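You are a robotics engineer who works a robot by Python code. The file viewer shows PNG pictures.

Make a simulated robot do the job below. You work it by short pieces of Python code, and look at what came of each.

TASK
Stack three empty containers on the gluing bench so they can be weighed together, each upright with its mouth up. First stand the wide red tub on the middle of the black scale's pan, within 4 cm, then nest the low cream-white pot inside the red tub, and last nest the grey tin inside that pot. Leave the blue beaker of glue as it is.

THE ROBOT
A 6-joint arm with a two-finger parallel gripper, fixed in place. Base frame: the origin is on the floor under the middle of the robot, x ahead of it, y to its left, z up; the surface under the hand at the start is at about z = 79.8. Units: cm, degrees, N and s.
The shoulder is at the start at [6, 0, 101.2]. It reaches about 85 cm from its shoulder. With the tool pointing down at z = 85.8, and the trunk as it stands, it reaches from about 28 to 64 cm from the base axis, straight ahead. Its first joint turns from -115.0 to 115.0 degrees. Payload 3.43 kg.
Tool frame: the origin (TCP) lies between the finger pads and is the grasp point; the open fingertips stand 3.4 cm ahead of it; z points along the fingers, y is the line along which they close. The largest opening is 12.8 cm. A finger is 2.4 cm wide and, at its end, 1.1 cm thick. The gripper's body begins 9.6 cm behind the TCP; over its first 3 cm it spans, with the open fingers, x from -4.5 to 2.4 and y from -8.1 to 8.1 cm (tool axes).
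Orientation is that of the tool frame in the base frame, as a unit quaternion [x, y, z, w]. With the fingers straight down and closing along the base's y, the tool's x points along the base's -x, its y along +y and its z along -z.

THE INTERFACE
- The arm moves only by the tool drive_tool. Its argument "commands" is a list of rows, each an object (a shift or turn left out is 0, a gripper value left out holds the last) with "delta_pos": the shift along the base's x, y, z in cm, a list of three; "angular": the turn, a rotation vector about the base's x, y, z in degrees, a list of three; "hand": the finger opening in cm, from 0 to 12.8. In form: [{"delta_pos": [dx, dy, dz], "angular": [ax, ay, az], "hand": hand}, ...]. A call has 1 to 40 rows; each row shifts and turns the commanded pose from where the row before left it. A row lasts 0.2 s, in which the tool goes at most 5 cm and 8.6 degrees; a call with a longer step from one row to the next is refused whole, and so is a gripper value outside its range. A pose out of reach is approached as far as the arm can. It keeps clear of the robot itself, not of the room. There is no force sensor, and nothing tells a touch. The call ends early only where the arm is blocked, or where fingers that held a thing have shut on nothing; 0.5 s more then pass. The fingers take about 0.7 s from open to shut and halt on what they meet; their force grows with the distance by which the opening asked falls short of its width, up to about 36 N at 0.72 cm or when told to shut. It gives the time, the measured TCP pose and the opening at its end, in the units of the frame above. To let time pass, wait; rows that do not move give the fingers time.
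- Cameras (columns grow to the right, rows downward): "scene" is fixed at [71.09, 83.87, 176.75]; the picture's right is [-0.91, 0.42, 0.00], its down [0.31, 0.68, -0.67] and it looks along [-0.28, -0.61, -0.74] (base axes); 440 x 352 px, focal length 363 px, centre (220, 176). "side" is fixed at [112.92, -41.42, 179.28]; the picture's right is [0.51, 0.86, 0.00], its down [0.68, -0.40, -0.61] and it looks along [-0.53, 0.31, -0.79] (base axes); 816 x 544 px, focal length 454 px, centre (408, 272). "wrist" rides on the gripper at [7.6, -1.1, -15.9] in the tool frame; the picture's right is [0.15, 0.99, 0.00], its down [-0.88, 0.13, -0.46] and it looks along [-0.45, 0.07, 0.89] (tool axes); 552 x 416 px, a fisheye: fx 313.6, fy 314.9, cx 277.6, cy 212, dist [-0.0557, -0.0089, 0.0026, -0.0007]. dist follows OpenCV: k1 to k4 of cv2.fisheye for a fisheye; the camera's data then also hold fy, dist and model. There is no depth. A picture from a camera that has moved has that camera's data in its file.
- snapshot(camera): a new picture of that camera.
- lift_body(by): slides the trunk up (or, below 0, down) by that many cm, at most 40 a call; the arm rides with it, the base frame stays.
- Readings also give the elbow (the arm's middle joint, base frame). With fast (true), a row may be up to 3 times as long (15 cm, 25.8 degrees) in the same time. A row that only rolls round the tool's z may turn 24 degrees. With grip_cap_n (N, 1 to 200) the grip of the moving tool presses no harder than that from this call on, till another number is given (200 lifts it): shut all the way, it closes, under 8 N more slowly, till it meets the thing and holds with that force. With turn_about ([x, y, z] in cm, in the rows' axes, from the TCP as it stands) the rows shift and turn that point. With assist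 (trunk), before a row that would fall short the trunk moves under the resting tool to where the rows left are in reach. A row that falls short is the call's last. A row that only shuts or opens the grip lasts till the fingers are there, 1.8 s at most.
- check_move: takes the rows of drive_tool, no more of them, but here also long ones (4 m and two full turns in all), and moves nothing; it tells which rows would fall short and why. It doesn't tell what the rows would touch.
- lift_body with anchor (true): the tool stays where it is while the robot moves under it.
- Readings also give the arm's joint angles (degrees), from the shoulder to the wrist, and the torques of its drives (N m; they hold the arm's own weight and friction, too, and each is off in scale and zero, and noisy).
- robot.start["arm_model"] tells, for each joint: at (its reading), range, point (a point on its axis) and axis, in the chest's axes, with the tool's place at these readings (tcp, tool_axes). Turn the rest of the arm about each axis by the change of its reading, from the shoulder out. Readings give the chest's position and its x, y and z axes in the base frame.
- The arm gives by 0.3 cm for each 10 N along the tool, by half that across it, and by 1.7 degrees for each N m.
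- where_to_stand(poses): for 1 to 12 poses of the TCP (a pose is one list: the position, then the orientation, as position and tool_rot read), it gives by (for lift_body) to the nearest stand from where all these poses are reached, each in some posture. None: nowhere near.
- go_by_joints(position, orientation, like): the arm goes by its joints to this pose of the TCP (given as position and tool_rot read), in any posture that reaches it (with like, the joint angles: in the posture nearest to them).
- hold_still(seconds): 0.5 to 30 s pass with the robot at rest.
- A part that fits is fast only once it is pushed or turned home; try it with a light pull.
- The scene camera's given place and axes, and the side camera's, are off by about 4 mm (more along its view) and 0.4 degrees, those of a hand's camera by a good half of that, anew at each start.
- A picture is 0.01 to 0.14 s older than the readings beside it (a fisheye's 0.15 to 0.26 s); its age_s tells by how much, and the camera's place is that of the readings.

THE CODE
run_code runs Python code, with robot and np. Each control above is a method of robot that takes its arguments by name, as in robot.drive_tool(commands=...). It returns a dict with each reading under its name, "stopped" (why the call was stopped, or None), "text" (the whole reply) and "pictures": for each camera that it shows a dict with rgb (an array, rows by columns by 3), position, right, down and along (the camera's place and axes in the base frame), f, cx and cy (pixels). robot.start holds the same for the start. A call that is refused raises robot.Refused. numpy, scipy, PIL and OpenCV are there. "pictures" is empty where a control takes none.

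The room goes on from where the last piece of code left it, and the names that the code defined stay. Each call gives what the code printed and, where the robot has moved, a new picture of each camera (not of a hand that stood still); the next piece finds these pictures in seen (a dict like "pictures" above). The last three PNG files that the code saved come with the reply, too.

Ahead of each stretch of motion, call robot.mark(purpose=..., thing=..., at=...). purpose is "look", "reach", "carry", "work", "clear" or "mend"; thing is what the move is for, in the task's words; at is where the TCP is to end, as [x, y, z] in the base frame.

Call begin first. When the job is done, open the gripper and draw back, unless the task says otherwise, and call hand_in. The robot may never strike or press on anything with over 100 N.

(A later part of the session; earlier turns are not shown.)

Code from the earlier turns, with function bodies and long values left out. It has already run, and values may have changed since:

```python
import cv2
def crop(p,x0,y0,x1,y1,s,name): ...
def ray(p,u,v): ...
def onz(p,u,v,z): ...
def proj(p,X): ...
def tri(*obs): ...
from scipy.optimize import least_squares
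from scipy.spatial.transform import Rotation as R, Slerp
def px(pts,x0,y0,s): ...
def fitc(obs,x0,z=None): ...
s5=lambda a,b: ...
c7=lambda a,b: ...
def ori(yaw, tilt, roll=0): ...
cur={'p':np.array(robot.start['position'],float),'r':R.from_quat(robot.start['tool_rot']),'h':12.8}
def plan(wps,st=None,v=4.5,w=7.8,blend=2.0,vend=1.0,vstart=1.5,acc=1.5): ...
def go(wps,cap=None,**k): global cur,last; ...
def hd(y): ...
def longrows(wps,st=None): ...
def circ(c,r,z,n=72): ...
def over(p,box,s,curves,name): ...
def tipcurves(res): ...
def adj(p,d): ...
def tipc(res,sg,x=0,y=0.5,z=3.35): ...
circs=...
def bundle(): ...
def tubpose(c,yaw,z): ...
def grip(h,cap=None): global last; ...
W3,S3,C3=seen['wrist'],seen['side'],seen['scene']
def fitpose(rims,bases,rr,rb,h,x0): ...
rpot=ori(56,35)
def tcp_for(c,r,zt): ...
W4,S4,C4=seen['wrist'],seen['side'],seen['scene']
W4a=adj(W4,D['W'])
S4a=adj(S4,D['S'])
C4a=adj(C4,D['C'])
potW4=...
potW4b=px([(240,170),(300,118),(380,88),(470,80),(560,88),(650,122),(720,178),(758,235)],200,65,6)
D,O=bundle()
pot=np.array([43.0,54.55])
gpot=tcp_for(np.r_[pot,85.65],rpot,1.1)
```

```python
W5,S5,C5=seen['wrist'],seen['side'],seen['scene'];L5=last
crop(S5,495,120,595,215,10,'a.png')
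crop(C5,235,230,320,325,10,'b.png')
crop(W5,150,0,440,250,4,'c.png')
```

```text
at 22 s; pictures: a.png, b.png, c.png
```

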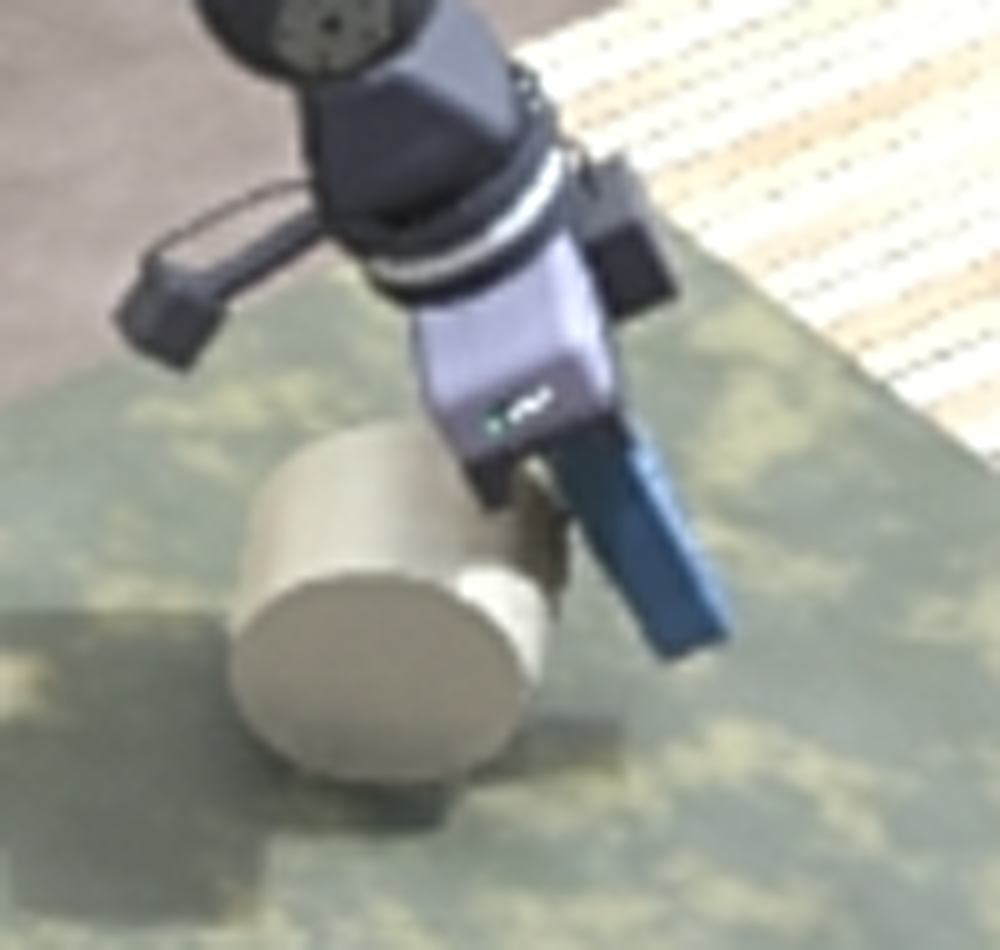

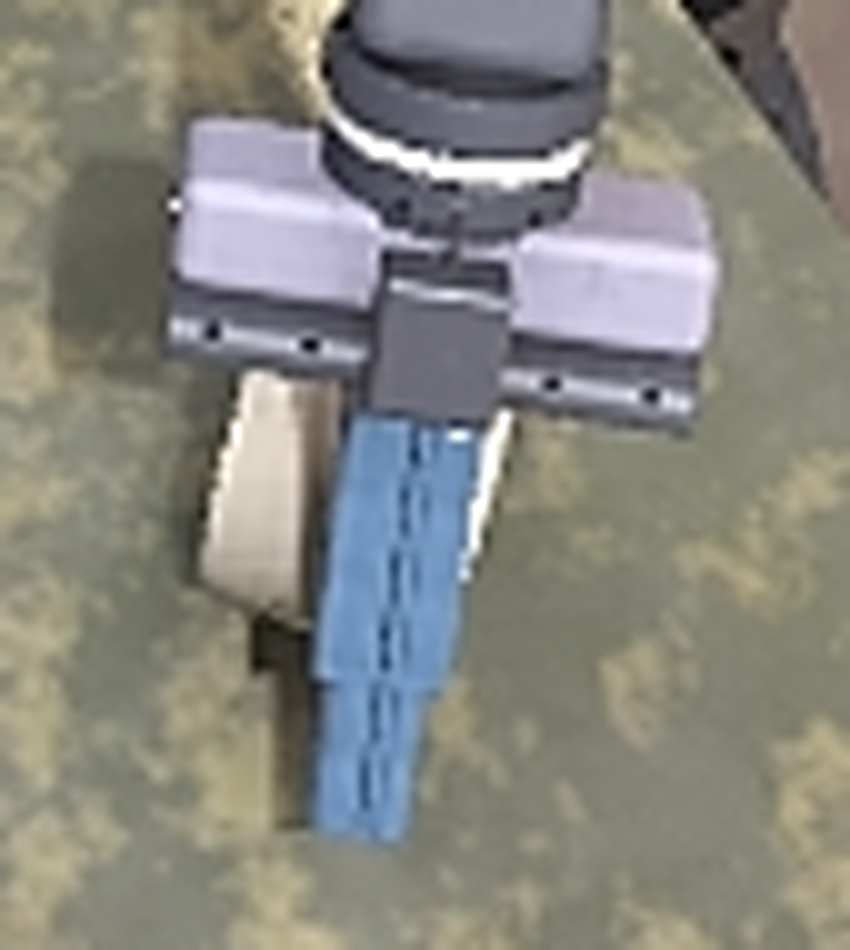

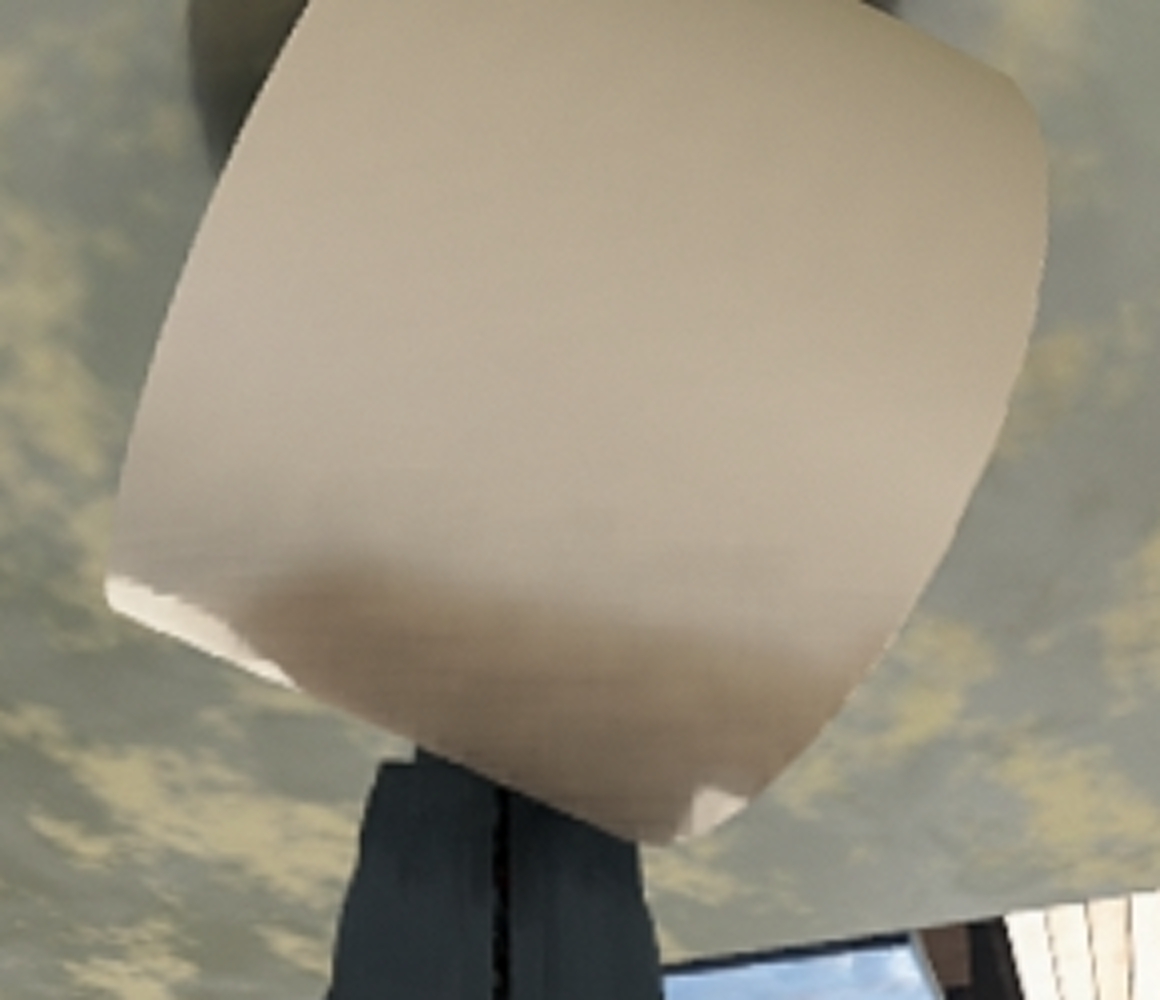

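```python
sn=robot.snapshot(camera='wrist')['pictures']['wrist']
print('moved px',(np.abs(cv2.GaussianBlur(sn['rgb'],(5,5),0).astype(int)-cv2.GaussianBlur(W5['rgb'],(5,5),0)).max(2)>20).sum())
W5a=adj(W5,D['W']);Sa=adj(S5,D['S']);Ca=adj(C5,D['C'])
baseW5=px([(308,0),(255,100),(205,215),(165,325),(130,450),(108,560)],150,0,4)
rimW5=px([(1025,95),(1047,180),(1038,300),(1003,425),(950,550),(885,655),(815,740),(740,810)],150,0,4)
baseS5=px([(230,660),(265,605),(350,573),(440,592),(505,635),(528,690),(495,755),(410,785),(320,770),(255,720)],495,120,10)
rimS5=px([(252,490),(300,445),(380,420),(568,540)],495,120,10)
def lyingR(az,el): return R.from_euler('z',az,degrees=True)*R.from_euler('y',90-el,degrees=True)
def fitlying(rims,bases,x0,rr=5.0,rb=4.45,h=5.95,prior=True):
    def res(x):
        rot=lyingR(x[3],x[4]);r=[(x[2]-84.25)/0.1,(x[4]-5.3)/1.0] if prior else []
        for obs,rad,z in ((rims,rr,h),(bases,rb,0)):
            X=x[:3]+rot.apply(circ((0,0),rad,z,240))
            for p,uvs in obs:
                c=proj(p,X)
                for uv in uvs:
                    j=np.argmin(np.linalg.norm((c[:-1]+c[1:])/2-uv,axis=1));t=c[j+1]-c[j];t/=np.linalg.norm(t);e=uv-c[j]
                    r.append((t[0]*e[1]-t[1]*e[0])/(3 if p.get('model') else 0.7))
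        return r
    o=least_squares(res,x0);return o.x.round(2),np.std(o.fun).round(2)
for pri in (False,True):
    xl,e=fitlying([(W5a,rimW5),(Sa,rimS5)],[(W5a,baseW5),(Sa,baseS5)],[41.5,46.5,84.3,155,5],prior=pri);print(xl,e)
def potcurves(x):
    rot=lyingR(x[3],x[4]);return [x[:3]+rot.apply(circ((0,0),5,5.95)),x[:3]+rot.apply(circ((0,0),4.45,0))]
over(Sa,(495,120,595,215),10,potcurves(xl),'a.png');over(Ca,(235,230,320,325),10,potcurves(xl),'b.png');over(W5a,(150,0,440,250),4,potcurves(xl),'c.png')
rt=R.from_quat(L5['tool_rot'])
for c in potcurves(xl):
    q=rt.inv().apply(c-L5['position']);print('tool frame',q[np.argmin(q[:,0])].round(2),q[np.argmin(q[:,2])].round(2))
print('table corners',onz(Sa,553,137,79.8),onz(Sa,112,317,79.8),onz(Sa,697,243,79.8))
```

```text
moved px 0
[ 40.77  45.32  84.22 131.4    4.83] 0.49
[ 40.76  45.33  84.22 131.39   5.04] 0.48
tool frame [ 1.76  1.12 -2.73] [ 6.43  2.71 -7.45]
tool frame [ 3.82 -4.47 -3.12] [ 7.98 -3.06 -7.32]
table corners [20.2720222  73.34399632 79.8       ] [ 19.65633972 -75.70989878  79.8       ] [80.25195352 74.61597516 79.8       ]
at 22 s; pictures: a.png, b.png, c.png
```

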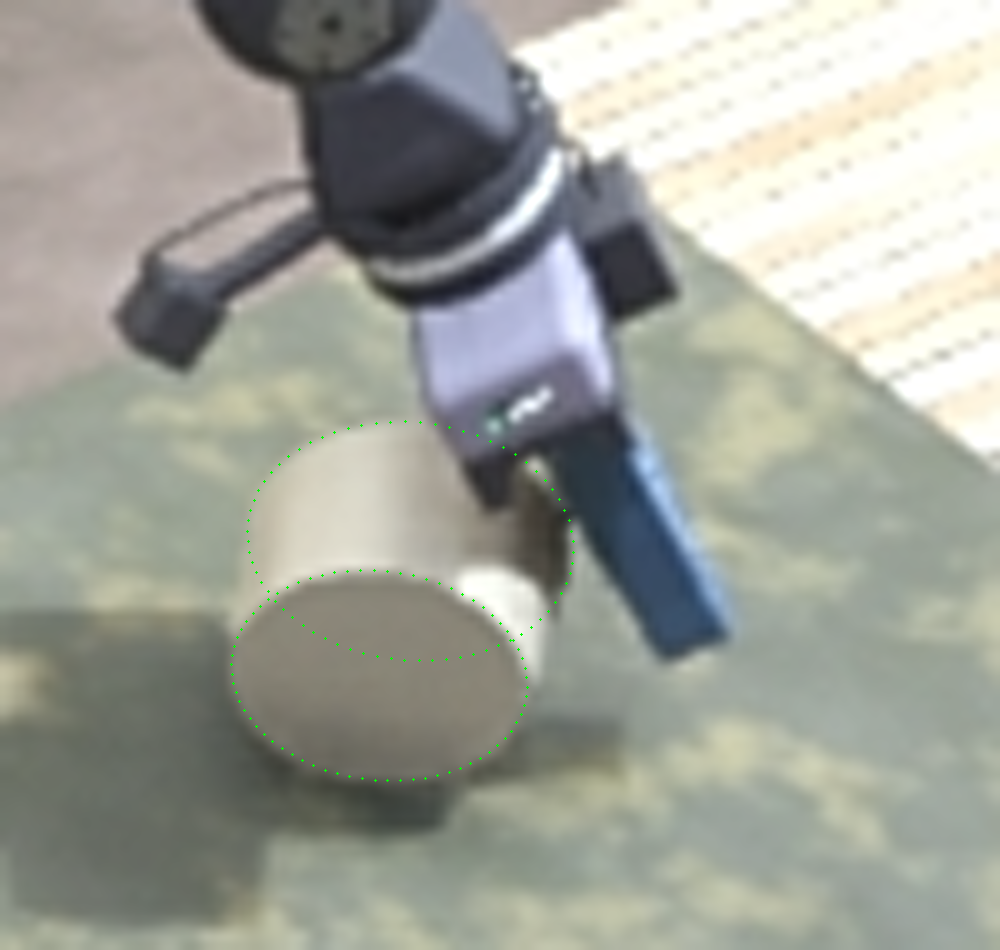

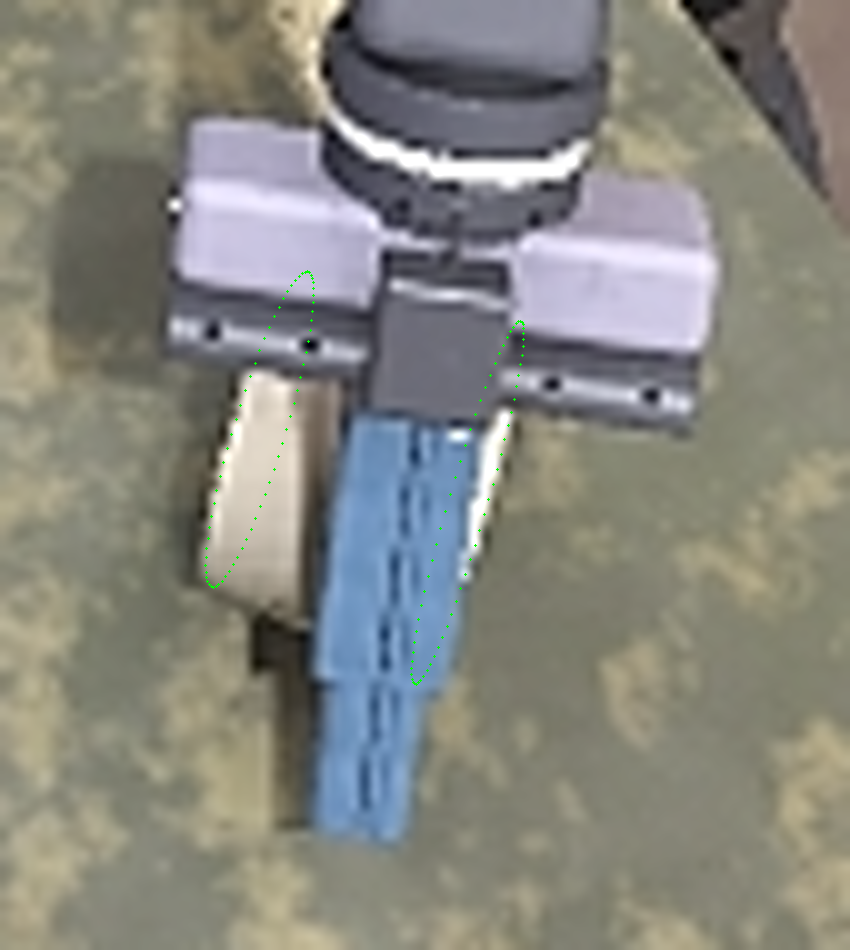

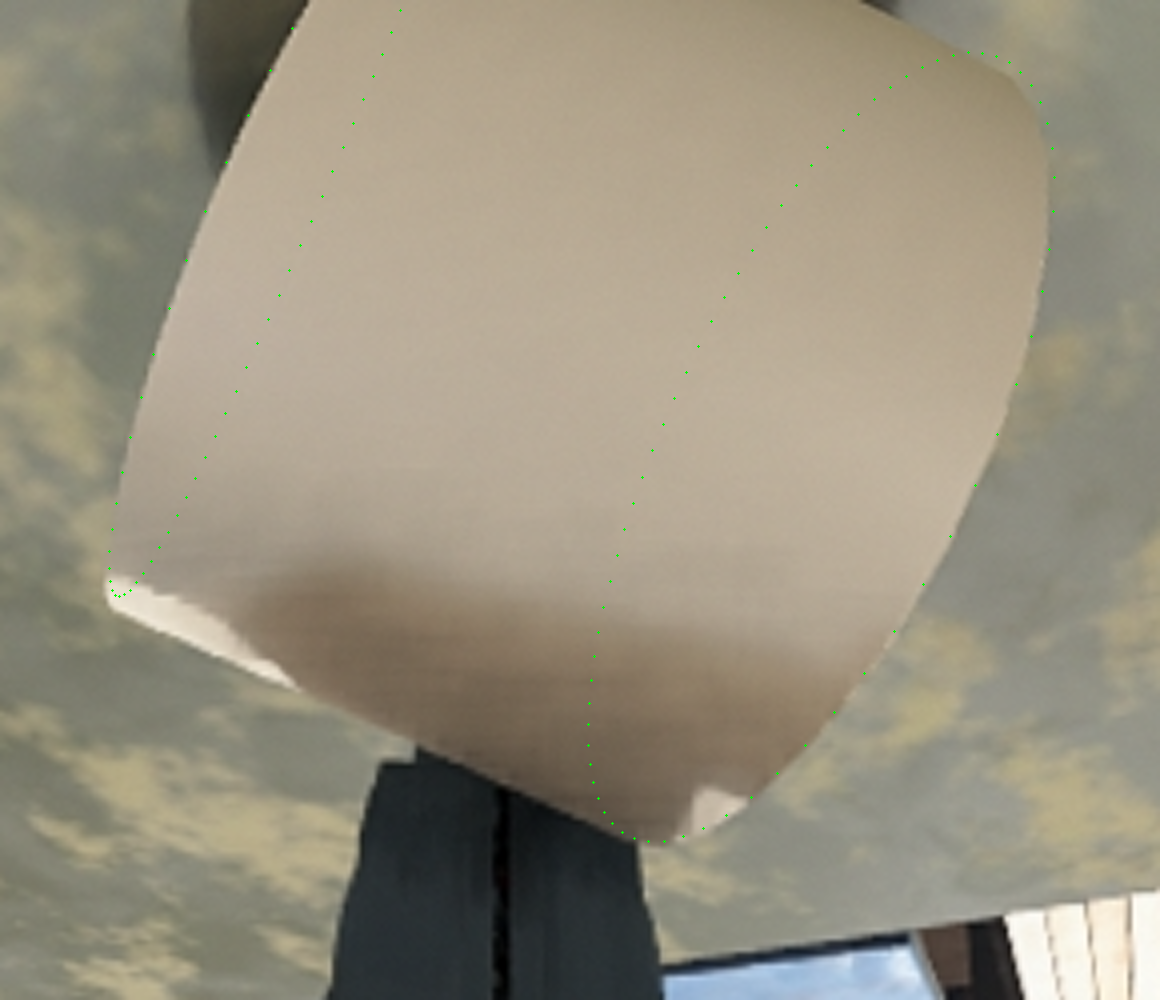

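```python
AM=robot.start['arm_model']
def fk(q):
    Rm=R.identity();t=np.zeros(3)
    for i in range(7):
        ax=np.array(AM['axis'][i],float)
        if not ax.any(): continue
        ri=R.from_rotvec(ax/np.linalg.norm(ax)*(q[i]-AM['at'][i]),degrees=True);pt=np.array(AM['point'][i])
        t=t+Rm.apply(pt-ri.apply(pt));Rm=Rm*ri
    return t+Rm.apply(AM['tcp'])+[0,0,101.24],Rm*R.from_matrix(np.array(AM['tool_axes']).T)
def ikpath(poses,q):
    out=[]
    for p,r in poses:
        q0=np.array(q,float)
        def f(x):
            a,b=fk(x);return np.r_[a-p,(b*r.inv()).as_rotvec()*30,(x-q0)*1e-3]
        q=least_squares(f,q0).x;out.append(q)
    return np.array(out)
def box(x,y,z,d=0.4):
    g=[np.linspace(a,b,max(2,int(abs(b-a)/d)+1)) for a,b in (x,y,z)];return np.stack(np.meshgrid(*g),-1).reshape(-1,3)
def handpts(h):
    o=[box((-2.6,2.6),(-8.1,8.1),(-14.5,-9.6),1),box((-4.5,0),(-2,2),(-14,-9.6),1),box((6.3,10.2),(-3,1),(-19,-15.3),1),box((-4.5,4.5),(-4.5,4.5),(-29,-14.5),2)]
    for s in (-1,1): o+=[box((-1.2,1.2),(s*h/2,s*(h/2+1.1)),(-1,3.4),.25),box((-1.2,1.2),(s*h/2,s*(h/2+2)),(-9.6,-1))]
    return np.concatenate(o)
def dcup(X,base,rot,rb,rr,h):
    q=rot.inv().apply(X-base);P=np.c_[np.hypot(q[:,0],q[:,1]),q[:,2]];ds=[]
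    for a,b in (((0,0.1),(rb-.1,0.1)),((rb-.1,0.1),(rr-.1,h-.1))):
        a=np.array(a);b=np.array(b);u=np.clip((P-a)@(b-a)/((b-a)@(b-a)),0,1);ds.append(np.linalg.norm(P-a-u[:,None]*(b-a),axis=1).min())
    return min(ds)-0.1
T=47
def potgrip(base,rot,yaw,zc=0.5):
    rl=ori(yaw,T,5.3)
    c=np.array([0,0,5.95])+4.6*hd(yaw-90)-0.55*hd(yaw)
    return base+rot.apply(c-rl.apply([0,0,zc])),rot*rl
pb=xl[:3];prot=lyingR(xl[3],xl[4])
for yaw in range(-150,-20,10):
    p,r=potgrip(pb,prot,yaw);w=p+r.apply([0,0,-25.1]);X=p+r.apply(handpts(3.2))
    print(yaw,p.round(1),w.round(1),np.linalg.norm(w-[6,0,101.2]).round(1),'minz',X[:,2].min().round(1),'clr',dcup(X,pb,prot,4.45,5,5.95).round(2),round(np.degrees((r*cur['r'].inv()).magnitude())))
```

```text
-150 [33.4 47.  86.3] [13.3 53.7 72.7] 61.2 minz 65.4 clr 0.93 109
-140 [33.6 47.1 87. ] [11.9 52.1 75.5] 58.4 minz 68.1 clr 0.93 103
-130 [34.  47.4 87.7] [10.9 50.9 78.7] 55.8 minz 71.4 clr 0.93 97
-120 [34.5 47.7 88.3] [10.3 50.  82. ] 53.7 minz 75.1 clr 0.93 91
-110 [35.  48.1 88.8] [10.2 49.4 85.5] 52.0 minz 78.5 clr 0.93 87
-100 [35.6 48.6 89.2] [10.5 49.3 89. ] 51.0 minz 80.6 clr 0.93 83
-90 [36.2 49.1 89.4] [11.3 49.6 92.5] 50.7 minz 82.3 clr 0.93 80
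-80 [36.8 49.7 89.5] [12.5 50.3 95.7] 51.0 minz 84.0 clr 0.93 78
-70 [37.4 50.2 89.4] [14.1 51.4 98.7] 52.1 minz 85.2 clr 0.93 77
-60 [38.  50.7 89.2] [ 16.1  52.8 101.2] 53.7 minz 85.0 clr 0.93 77
-50 [38.6 51.3 88.9] [ 18.3  54.5 103.4] 55.9 minz 84.5 clr 0.93 78
-40 [39.1 51.7 88.4] [ 20.8  56.5 105. ] 58.5 minz 84.0 clr 0.93 81
-30 [39.5 52.2 87.9] [ 23.3  58.6 106. ] 61.3 minz 83.5 clr 0.93 84
at 22 s; pictures: none, as the robot has not moved
```

```python
YG=-65
g2,r2=potgrip(pb,prot,YG)
m=prot.apply([0,0,1])
pre2=g2-r2.apply([0,0,6])+1.0*m
sl=Slerp([0,1],R.concatenate([cur['r'],r2]))
wps=[(cur['p']+[0,1.5,6.5],sl(0.15),0.0),([36.5,57,93.5],sl(0.75),3.2),(pre2,r2,3.2)]
rows,e2,poses=plan(wps,blend=1.5,vstart=1.2)
Q=ikpath(poses,L5['joint angles'])
for (p,r),q,row in zip(poses,Q,rows):
    X=p+r.apply(handpts(row['hand']));print(p.round(1),q.round(0),dcup(X,pb,prot,4.45,5,5.95).round(1),X[:,2].min().round(1))
print(robot.check_move(commands=rows)['text'])
tubc=np.array([74.0,-14.6])
p3,r3=potgrip(np.r_[tubc,82.0],R.identity(),-35)
sl2=Slerp([0,1],R.concatenate([r2,r3]))
w3=[(g2+[1,-2,7],sl2(0.05),0),([58,22,101],sl2(0.6),0),(p3+[-4,6,10.5],r3,0),(p3+[0,0,8],r3,0)]
st={'p':g2,'r':r2,'h':0}
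rows3,_,poses3=plan(w3,st=st)
Q3=ikpath(poses3,Q[-1])
for (p,r),q in zip(poses3,Q3):
    b=p+r.apply(r2.inv().apply(pb-g2));ax=(r*r2.inv()).apply(m);print(p.round(1),q.round(0),b.round(1),ax.round(2))
print(ikpath([(p3,r3)],Q3[-1]).round(0))
```

```text
[42.6 54.3 87.7] [-57.  44.   0.  75.  -4.  26.   3.] 1.4 84.2
[42.6 54.9 90.3] [-58.  44.   0.  70. -11.  33.   7.] 3.2 86.7
[42.3 55.6 92.9] [-61.  45.   0.  63. -19.  42.   9.] 4.9 89.2
[41.3 55.8 93.1] [-65.  46.   0.  60. -27.  47.  12.] 4.7 89.3
[40.3 56.1 93.2] [-68.  48.   0.  57. -34.  52.  14.] 4.5 89.3
[39.3 56.3 93.3] [-71.  51.   0.  54. -40.  58.  14.] 4.4 89.2
[38.3 56.6 93.4] [-74.  54.   0.  51. -45.  63.  14.] 4.4 89.2
[37.3 56.8 93.4] [-77.  57.   0.  47. -50.  68.  12.] 4.6 89.2
[36.  56.4 93.3] [-80.  59.   0.  48. -56.  72.  12.] 4.3 89.1
[34.3 54.5 92.8] [-83.  56.   0.  58. -61.  73.  16.] 3.4 88.7
[33.  53.  92.4] [-85.  54.   0.  64. -65.  75.  18.] 2.9 88.3
[32.1 52.1 92.1] [-86.  54.   0.  68. -67.  77.  20.] 2.5 88.0
[31.7 51.6 92. ] [-87.  53.   0.  70. -68.  77.  20.] 2.4 87.9
every row is in reach
[37.9 50.1 90.7] [-80.  53.   0.  72. -72.  71.  22.] [40.9 45.  85.5] [-0.65  0.75  0.1 ]
[38.4 49.2 93.5] [-79.  50.   0.  74. -71.  72.  22.] [41.2 44.2 88.1] [-0.63  0.77  0.12]
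[39.5 47.4 96.3] [-78.  45.   0.  76. -71.  73.  25.] [42.2 42.6 90.6] [-0.58  0.8   0.17]
[41.6 44.5 97. ] [-75.  42.   0.  81. -72.  72.  32.] [43.9 40.1 91. ] [-0.52  0.82  0.24]
[43.8 41.6 97.6] [-72.  39.  -0.  85. -73.  71.  40.] [45.8 37.6 91.1] [-0.45  0.84  0.31]
[45.9 38.6 98.1] [-68.  36.  -0.  88. -73.  69.  46.] [47.8 35.1 91.3] [-0.39  0.84  0.39]
[48.1 35.7 98.6] [-64.  34.  -0.  91. -74.  68.  52.] [49.8 32.7 91.5] [-0.32  0.82  0.47]
[50.2 32.7 99.1] [-60.  32.  -0.  93. -74.  66.  58.] [51.8 30.3 91.8] [-0.26  0.8   0.54]
[52.4 29.7 99.6] [-56.  30.   0.  94. -74.  64.  62.] [53.9 28.  92.1] [-0.2   0.76  0.62]
[ 54.5  26.8 100.2] [-51.  29.   0.  94. -73.  62.  66.] [56.1 25.7 92.5] [-0.15  0.71  0.69]
[ 56.7  23.8 100.7] [-47.  28.   0.  94. -72.  59.  70.] [58.3 23.3 93. ] [-0.1   0.65  0.76]
[ 58.4  20.3 100.9] [-42.  26.   0.  95. -71.  56.  73.] [60.1 20.4 93.2] [-0.07  0.58  0.81]
[ 59.5  16.1 100.6] [-36.  24.   0.  98. -72.  52.  77.] [61.3 16.7 93. ] [-0.04  0.51  0.86]
[ 60.6  11.8 100.3] [-31.  22.   0. 100. -72.  48.  81.] [62.6 12.9 92.8] [-0.02  0.44  0.9 ]
[ 61.7   7.6 100.1] [-25.  21.   0. 101. -71.  44.  83.] [63.8  9.1 92.7] [-0.    0.37  0.93]
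[62.7  3.3 99.8] [-18.  21.   0. 101. -69.  39.  84.] [65.2  5.3 92.6] [0.01 0.29 0.96]
[63.8 -1.  99.5] [-12.  21.   0. 100. -66.  35.  83.] [66.5  1.4 92.5] [0.02 0.21 0.98]
[64.9 -5.2 99.2] [ -6.  22.   0.  98. -61.  31.  80.] [67.8 -2.4 92.5] [0.01 0.13 0.99]
[66.  -9.5 98.9] [  0.  24.   0.  94. -53.  28.  74.] [69.2 -6.4 92.4] [0.01 0.05 1.  ]
[ 67.5 -13.1  98.2] [  5.  28.   0.  89. -46.  26.  67.] [70.9 -9.8 91.9] [0. 0. 1.]
[ 69.  -15.5  97.3] [  8.  32.   0.  84. -42.  25.  62.] [ 72.4 -12.3  91. ] [0. 0. 1.]
[ 70.1 -17.1  96.6] [  9.  35.   0.  80. -39.  24.  59.] [ 73.5 -13.8  90.3] [0. 0. 1.]
[ 70.6 -17.9  96.3] [ 10.  37.   0.  79. -38.  24.  57.] [ 74.  -14.6  90. ] [-0.  0.  1.]
[[ 10.  43.   0.  83. -61.  17.  81.]]
at 22 s; pictures: scene, wrist, side
```

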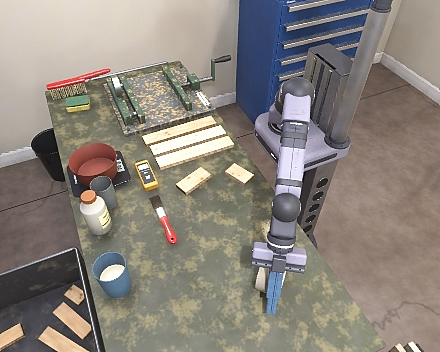

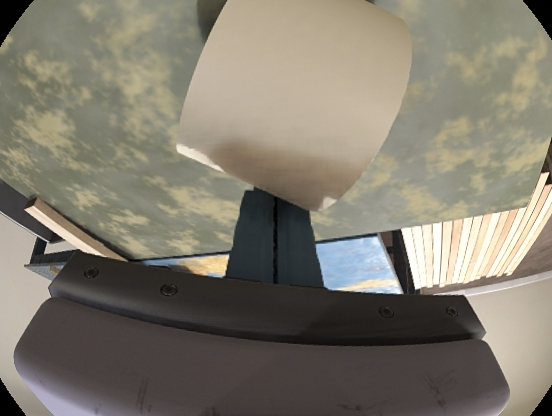

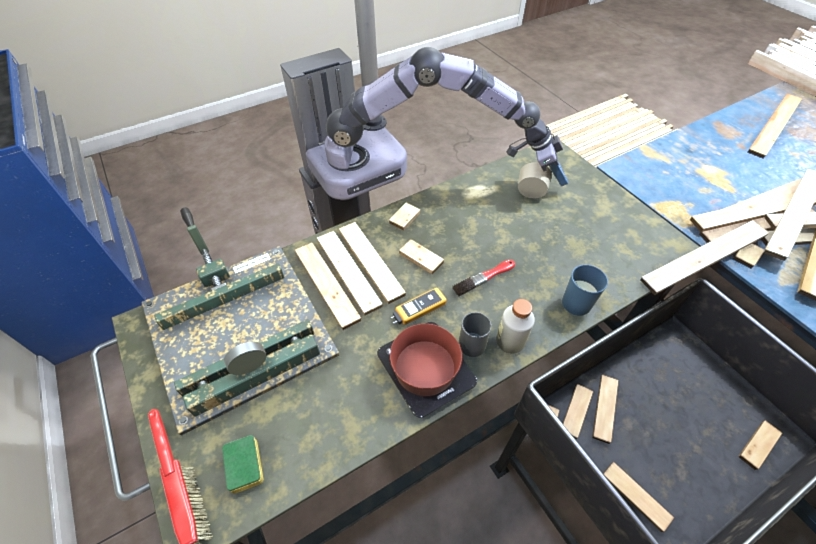

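```python
wps=[(cur['p']+[0,1.0,6.5],sl(0.15),0.0),([36.5,54.5,93.5],sl(0.72),3.4),(pre2,r2,3.4)]
rows,e2,poses=plan(wps,blend=1.5,vstart=1.2)
clr=[dcup(p+r.apply(handpts(row['hand'])),pb,prot,4.45,5,5.95).round(1) for (p,r),row in zip(poses,rows)];print(clr)
t=robot.check_move(commands=rows)['text'];print(t)
if min(clr)>1 and t.startswith('every'):
    robot.mark(purpose='mend',thing='low cream-white pot',at=g2.tolist())
    go(wps,blend=1.5,vstart=1.2)
```

```text
[np.float64(1.4), np.float64(3.0), np.float64(4.4), np.float64(3.9), np.float64(3.4), np.float64(3.0), np.float64(2.8), np.float64(2.7), np.float64(2.5), np.float64(2.4), np.float64(2.4), np.float64(2.4), np.float64(2.4)]
every row is in reach
13 rows; clock: 25.2
position: [31.76, 51.69, 92.01]
tool_rot: [0.63, -0.562, 0.422, -0.33]
gripper_width: 3.43
joint angles: [-86.8, 53.2, 0.0, 69.4, -68.1, 77.0, 20.0]
joint torques: [0.69, -16.99, -0.63, -6.05, -0.85, 0.56, -0.07]
elbow: [7.48, 25.79, 116.6]
joints allow a turn about the tool's z of: [150.0, -190.0]
trunk travel left (down, up): [-69.2, 29.8]
chest position: [0.04, 0.02, 101.24]
chest axes: [[1.0, 0.0, -0.0001], [0.0, 1.0, 0.0], [0.0001, 0.0, 1.0]]
err [0.11 0.09 0.04] [0.07 0.09 0.23]
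at 25 s; pictures: scene, wrist, side
```

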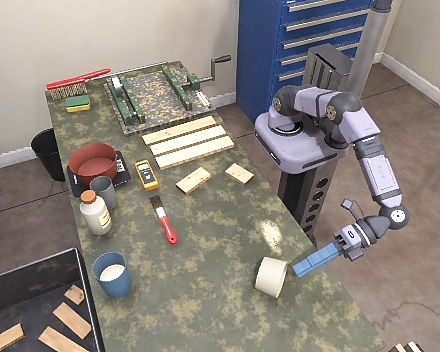

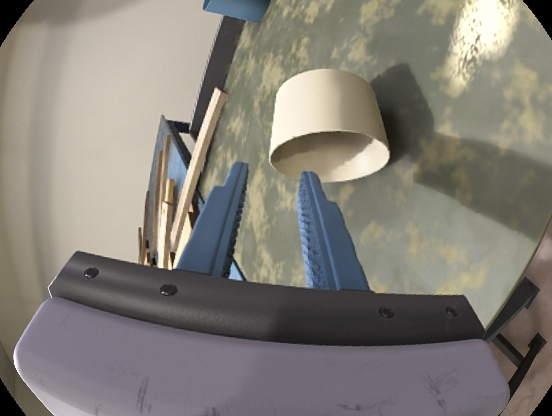

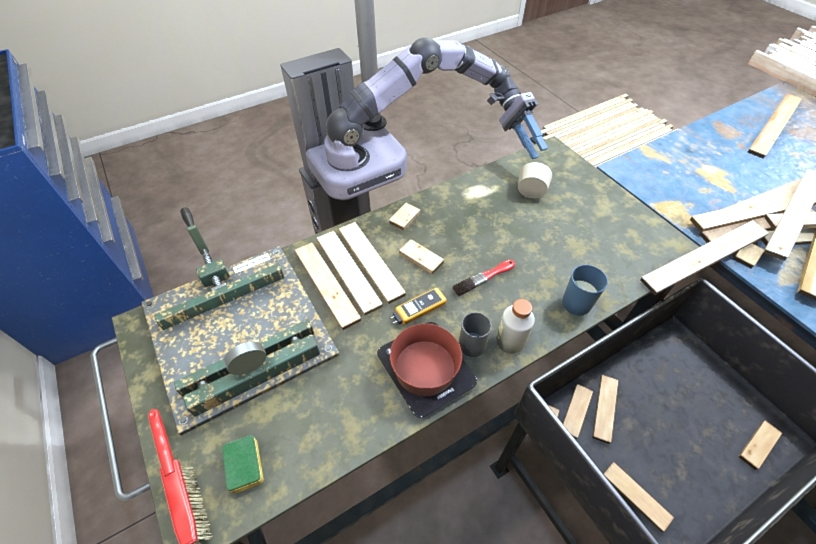

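```python
W6,S6,C6=seen['wrist'],seen['side'],seen['scene'];L6=last
W6a=adj(W6,D['W'])
over(W6a,(220,55,410,205),6,potcurves(xl),'a.png');over(adj(C6,D['C']),(235,230,320,325),10,potcurves(xl),'b.png');over(adj(S6,D['S']),(495,120,595,215),10,potcurves(xl),'c.png')
```

```text
at 25 s; pictures: a.png, b.png, c.png
```

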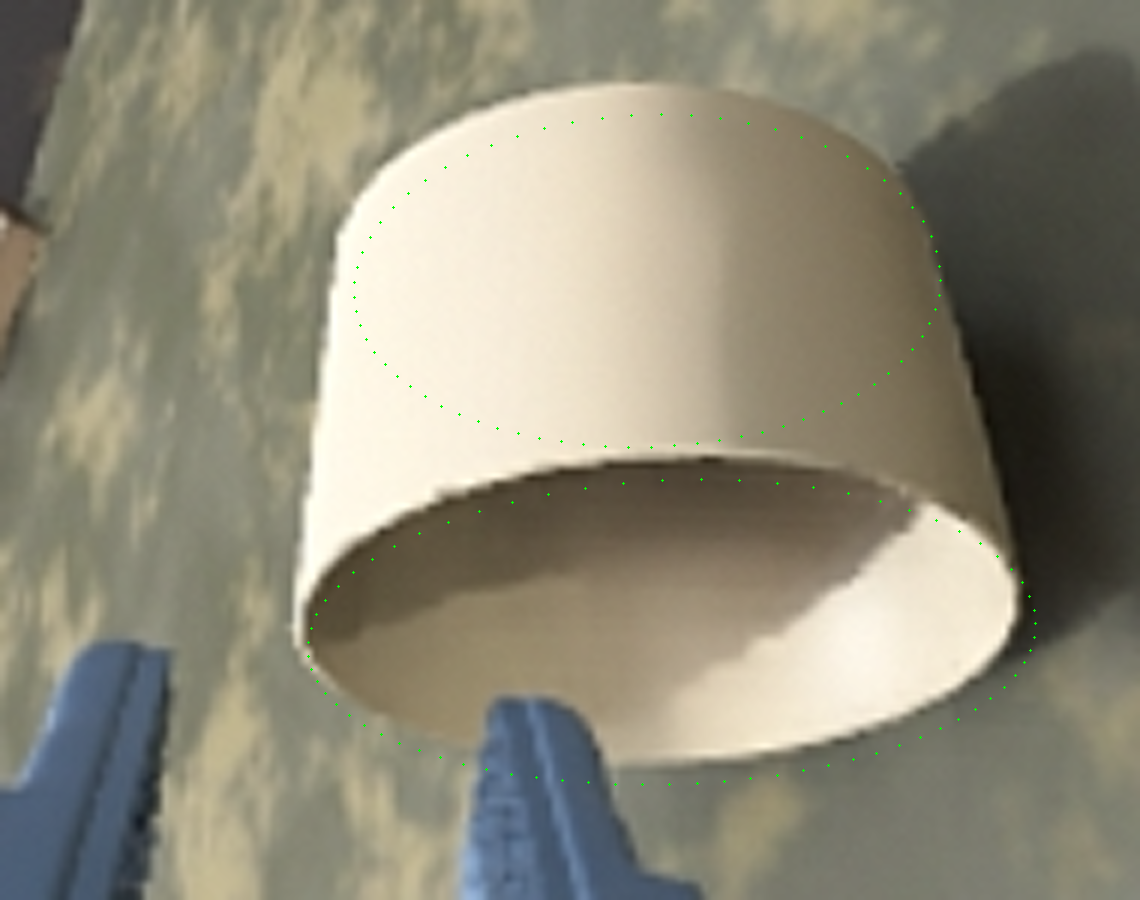

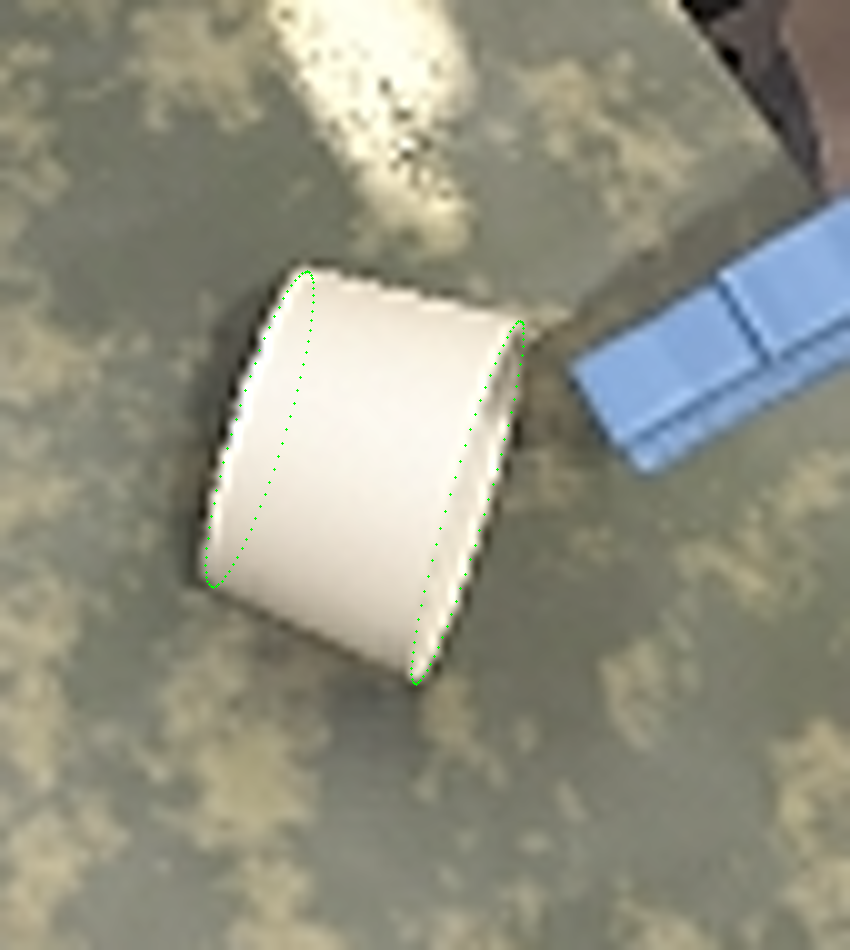

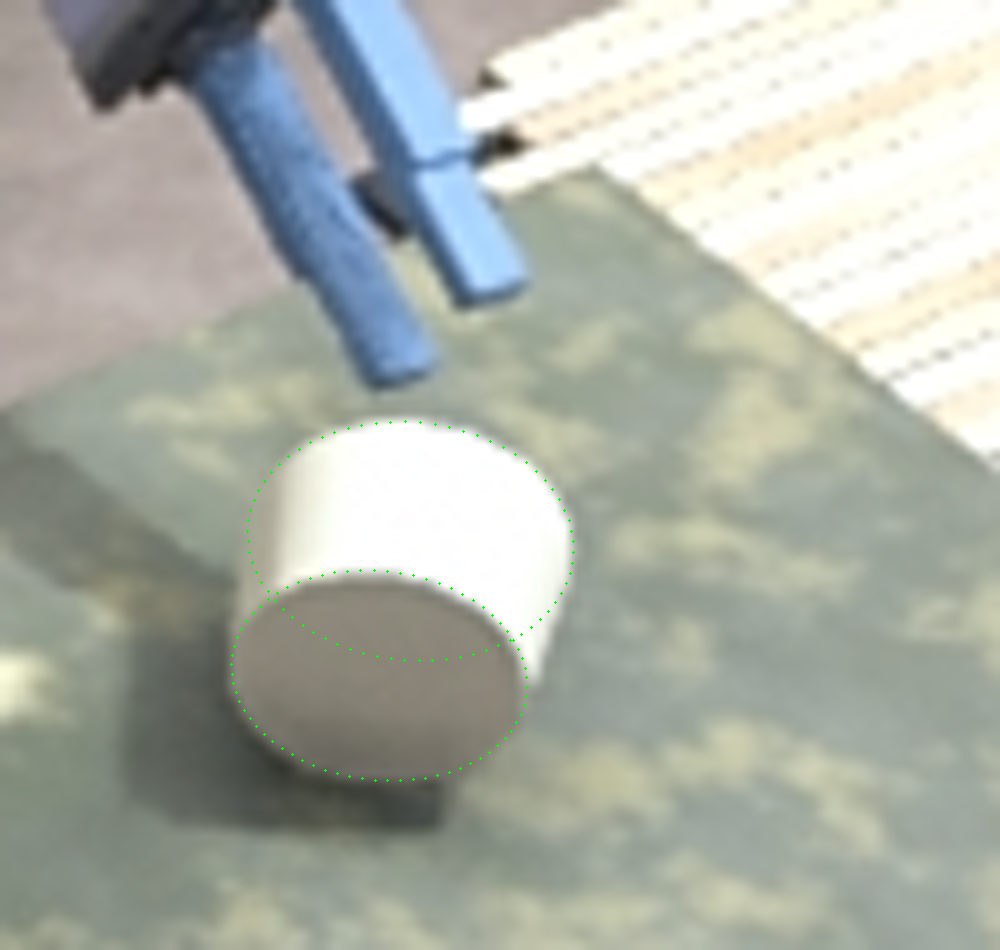

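```python
pb=xl[:3]-0.2*m+[0,0,0.1]
g2,r2=potgrip(pb,prot,YG,zc=0.4)
rows,_,poses=plan([(g2,r2,3.0)],v=2.2,vstart=1,vend=0.6)
print([dcup(p+r.apply(handpts(row['hand'])),pb,prot,4.45,5,5.95).round(1) for (p,r),row in zip(poses,rows)])
robot.mark(purpose='mend',thing='low cream-white pot',at=g2.tolist())
go([(g2,r2,3.0)],v=2.2,vstart=1,vend=0.6)
```

```text
[np.float64(2.0), np.float64(1.4), np.float64(1.1), np.float64(0.9), np.float64(0.8)]
5 rows; clock: 26.5
position: [38.05, 50.54, 89.25]
tool_rot: [0.631, -0.563, 0.421, -0.329]
gripper_width: 3.14
joint angles: [-79.8, 55.1, 0.0, 71.4, -72.5, 70.3, 21.8]
joint torques: [0.73, -17.37, -0.84, -6.28, -0.91, 0.54, -0.02]
elbow: [10.49, 25.99, 115.23]
joints allow a turn about the tool's z of: [150.0, -190.0]
trunk travel left (down, up): [-69.2, 29.8]
chest position: [0.04, 0.02, 101.24]
chest axes: [[1.0, 0.0, -0.0001], [0.0, 1.0, 0.0], [0.0001, 0.0, 1.0]]
err [ 0.1   0.22 -0.13] [0.08 0.31 0.21]
at 26 s; pictures: scene, wrist, side
```

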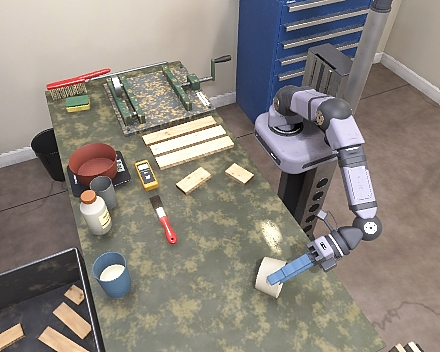

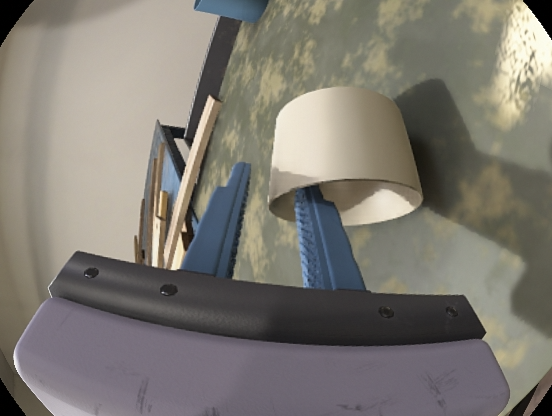

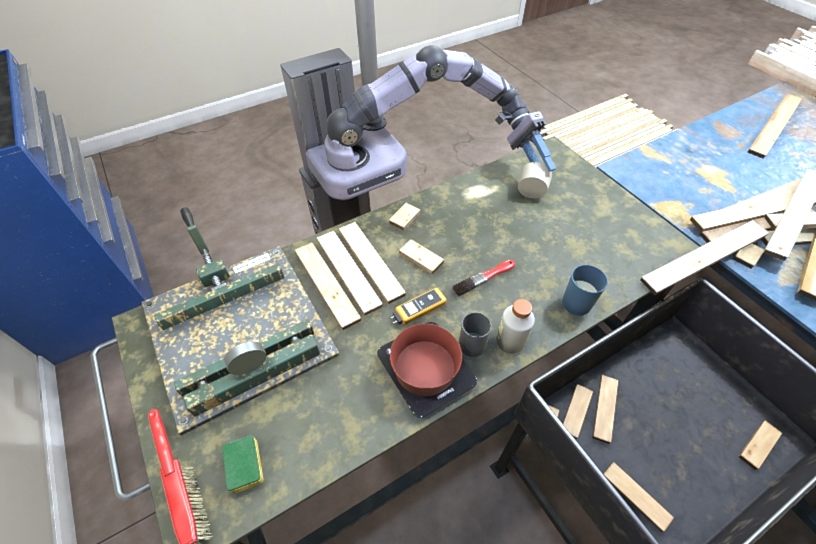

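```python
grip(0,cap=25)
```

```text
clock: 27.4
position: [38.05, 50.55, 89.23]
tool_rot: [0.631, -0.563, 0.421, -0.329]
gripper_width: 0.88
joint angles: [-79.8, 55.1, 0.0, 71.4, -72.5, 70.3, 21.8]
joint torques: [0.57, -17.0, -0.59, -6.25, -0.98, 0.66, 0.01]
elbow: [10.49, 25.99, 115.23]
joints allow a turn about the tool's z of: [150.0, -190.0]
trunk travel left (down, up): [-69.2, 29.8]
chest position: [0.03, 0.02, 101.24]
chest axes: [[1.0, 0.0, 0.0], [0.0, 1.0, 0.0], [0.0, 0.0, 1.0]]
at 27 s; pictures: scene, wrist, side
```

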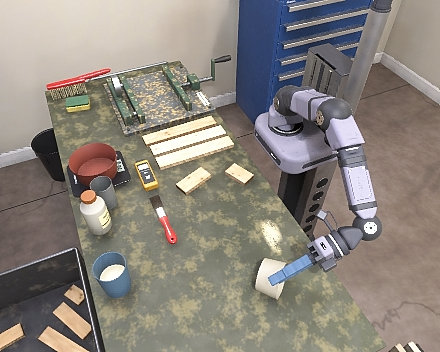

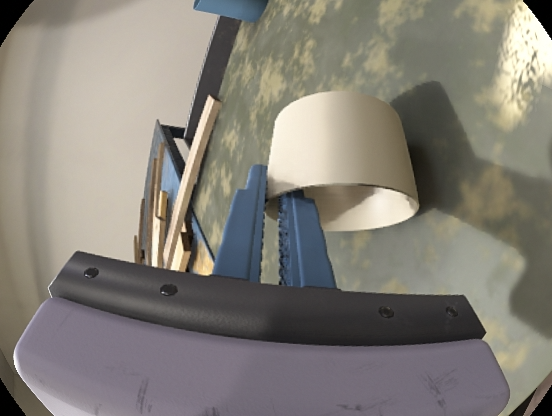

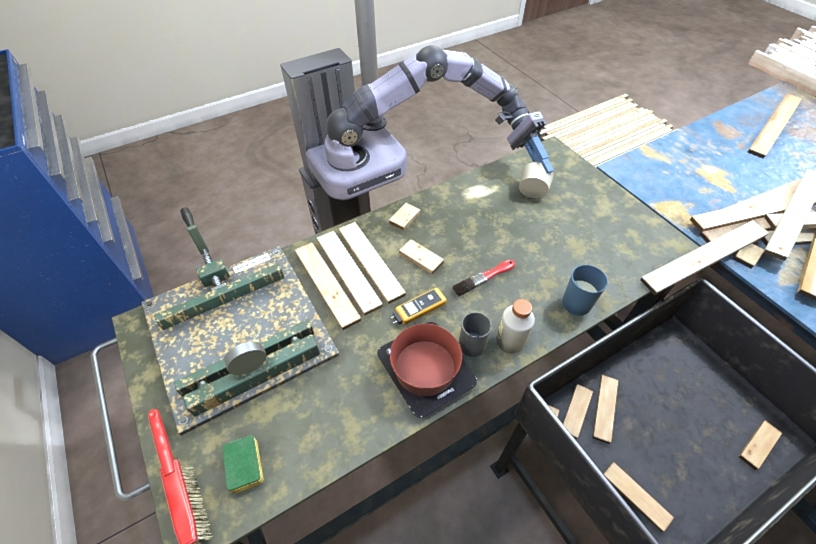

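```python
W7=seen['wrist'];L7=last
p3,r3=potgrip(np.r_[tubc,82.0],R.identity(),-35,zc=0.3)
sl2=Slerp([0,1],R.concatenate([r2,r3]))
w3=[(g2+[1,-2,7],sl2(0.05),0),([56,22,101],sl2(0.62),0),(p3+[-4.5,5.5,10.5],r3,0),(p3+[0,0,8],r3,0)]
rows,_,_=plan(w3,v=4.2,vstart=1.0)
t=robot.check_move(commands=rows)['text'];print(t)
if t.startswith('every'):
    robot.mark(purpose='carry',thing='low cream-white pot',at=p3.tolist())
    go(w3,v=4.2,vstart=1.0)
W8,S8,C8=[robot.snapshot(camera=c)['pictures'][c] for c in ('wrist','side','scene')];L8=last
W8a,S8a,C8a=adj(W8,D['W']),adj(S8,D['S']),adj(C8,D['C'])
cv=[circ(tubc,5,95.95),circ(tubc,4.45,90)]
over(W8a,(230,70,440,250),5,cv,'a.png');over(S8a,(370,290,500,415),8,cv,'b.png');over(C8a,(50,110,135,200),10,cv,'c.png')
```

```text
every row is in reach
24 rows; clock: 32.6
position: [70.9, -17.93, 96.32]
tool_rot: [0.292, 0.869, -0.078, 0.392]
gripper_width: 0.86
joint angles: [10.2, 36.9, 0.0, 77.8, -36.9, 24.2, 55.4]
joint torques: [0.32, -16.38, -0.72, -7.34, -0.28, -0.66, 0.06]
elbow: [26.35, -3.43, 122.82]
joints allow a turn about the tool's z of: [110.0, -230.0]
trunk travel left (down, up): [-69.2, 29.8]
chest position: [0.03, 0.02, 101.24]
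chest axes: [[1.0, 0.0, -0.0001], [0.0, 1.0, 0.0], [0.0001, 0.0, 1.0]]
err [0.18 0.01 0.17] [0.12 0.07 0.19]
at 33 s; pictures: scene, wrist, side, a.png, b.png, c.png
```

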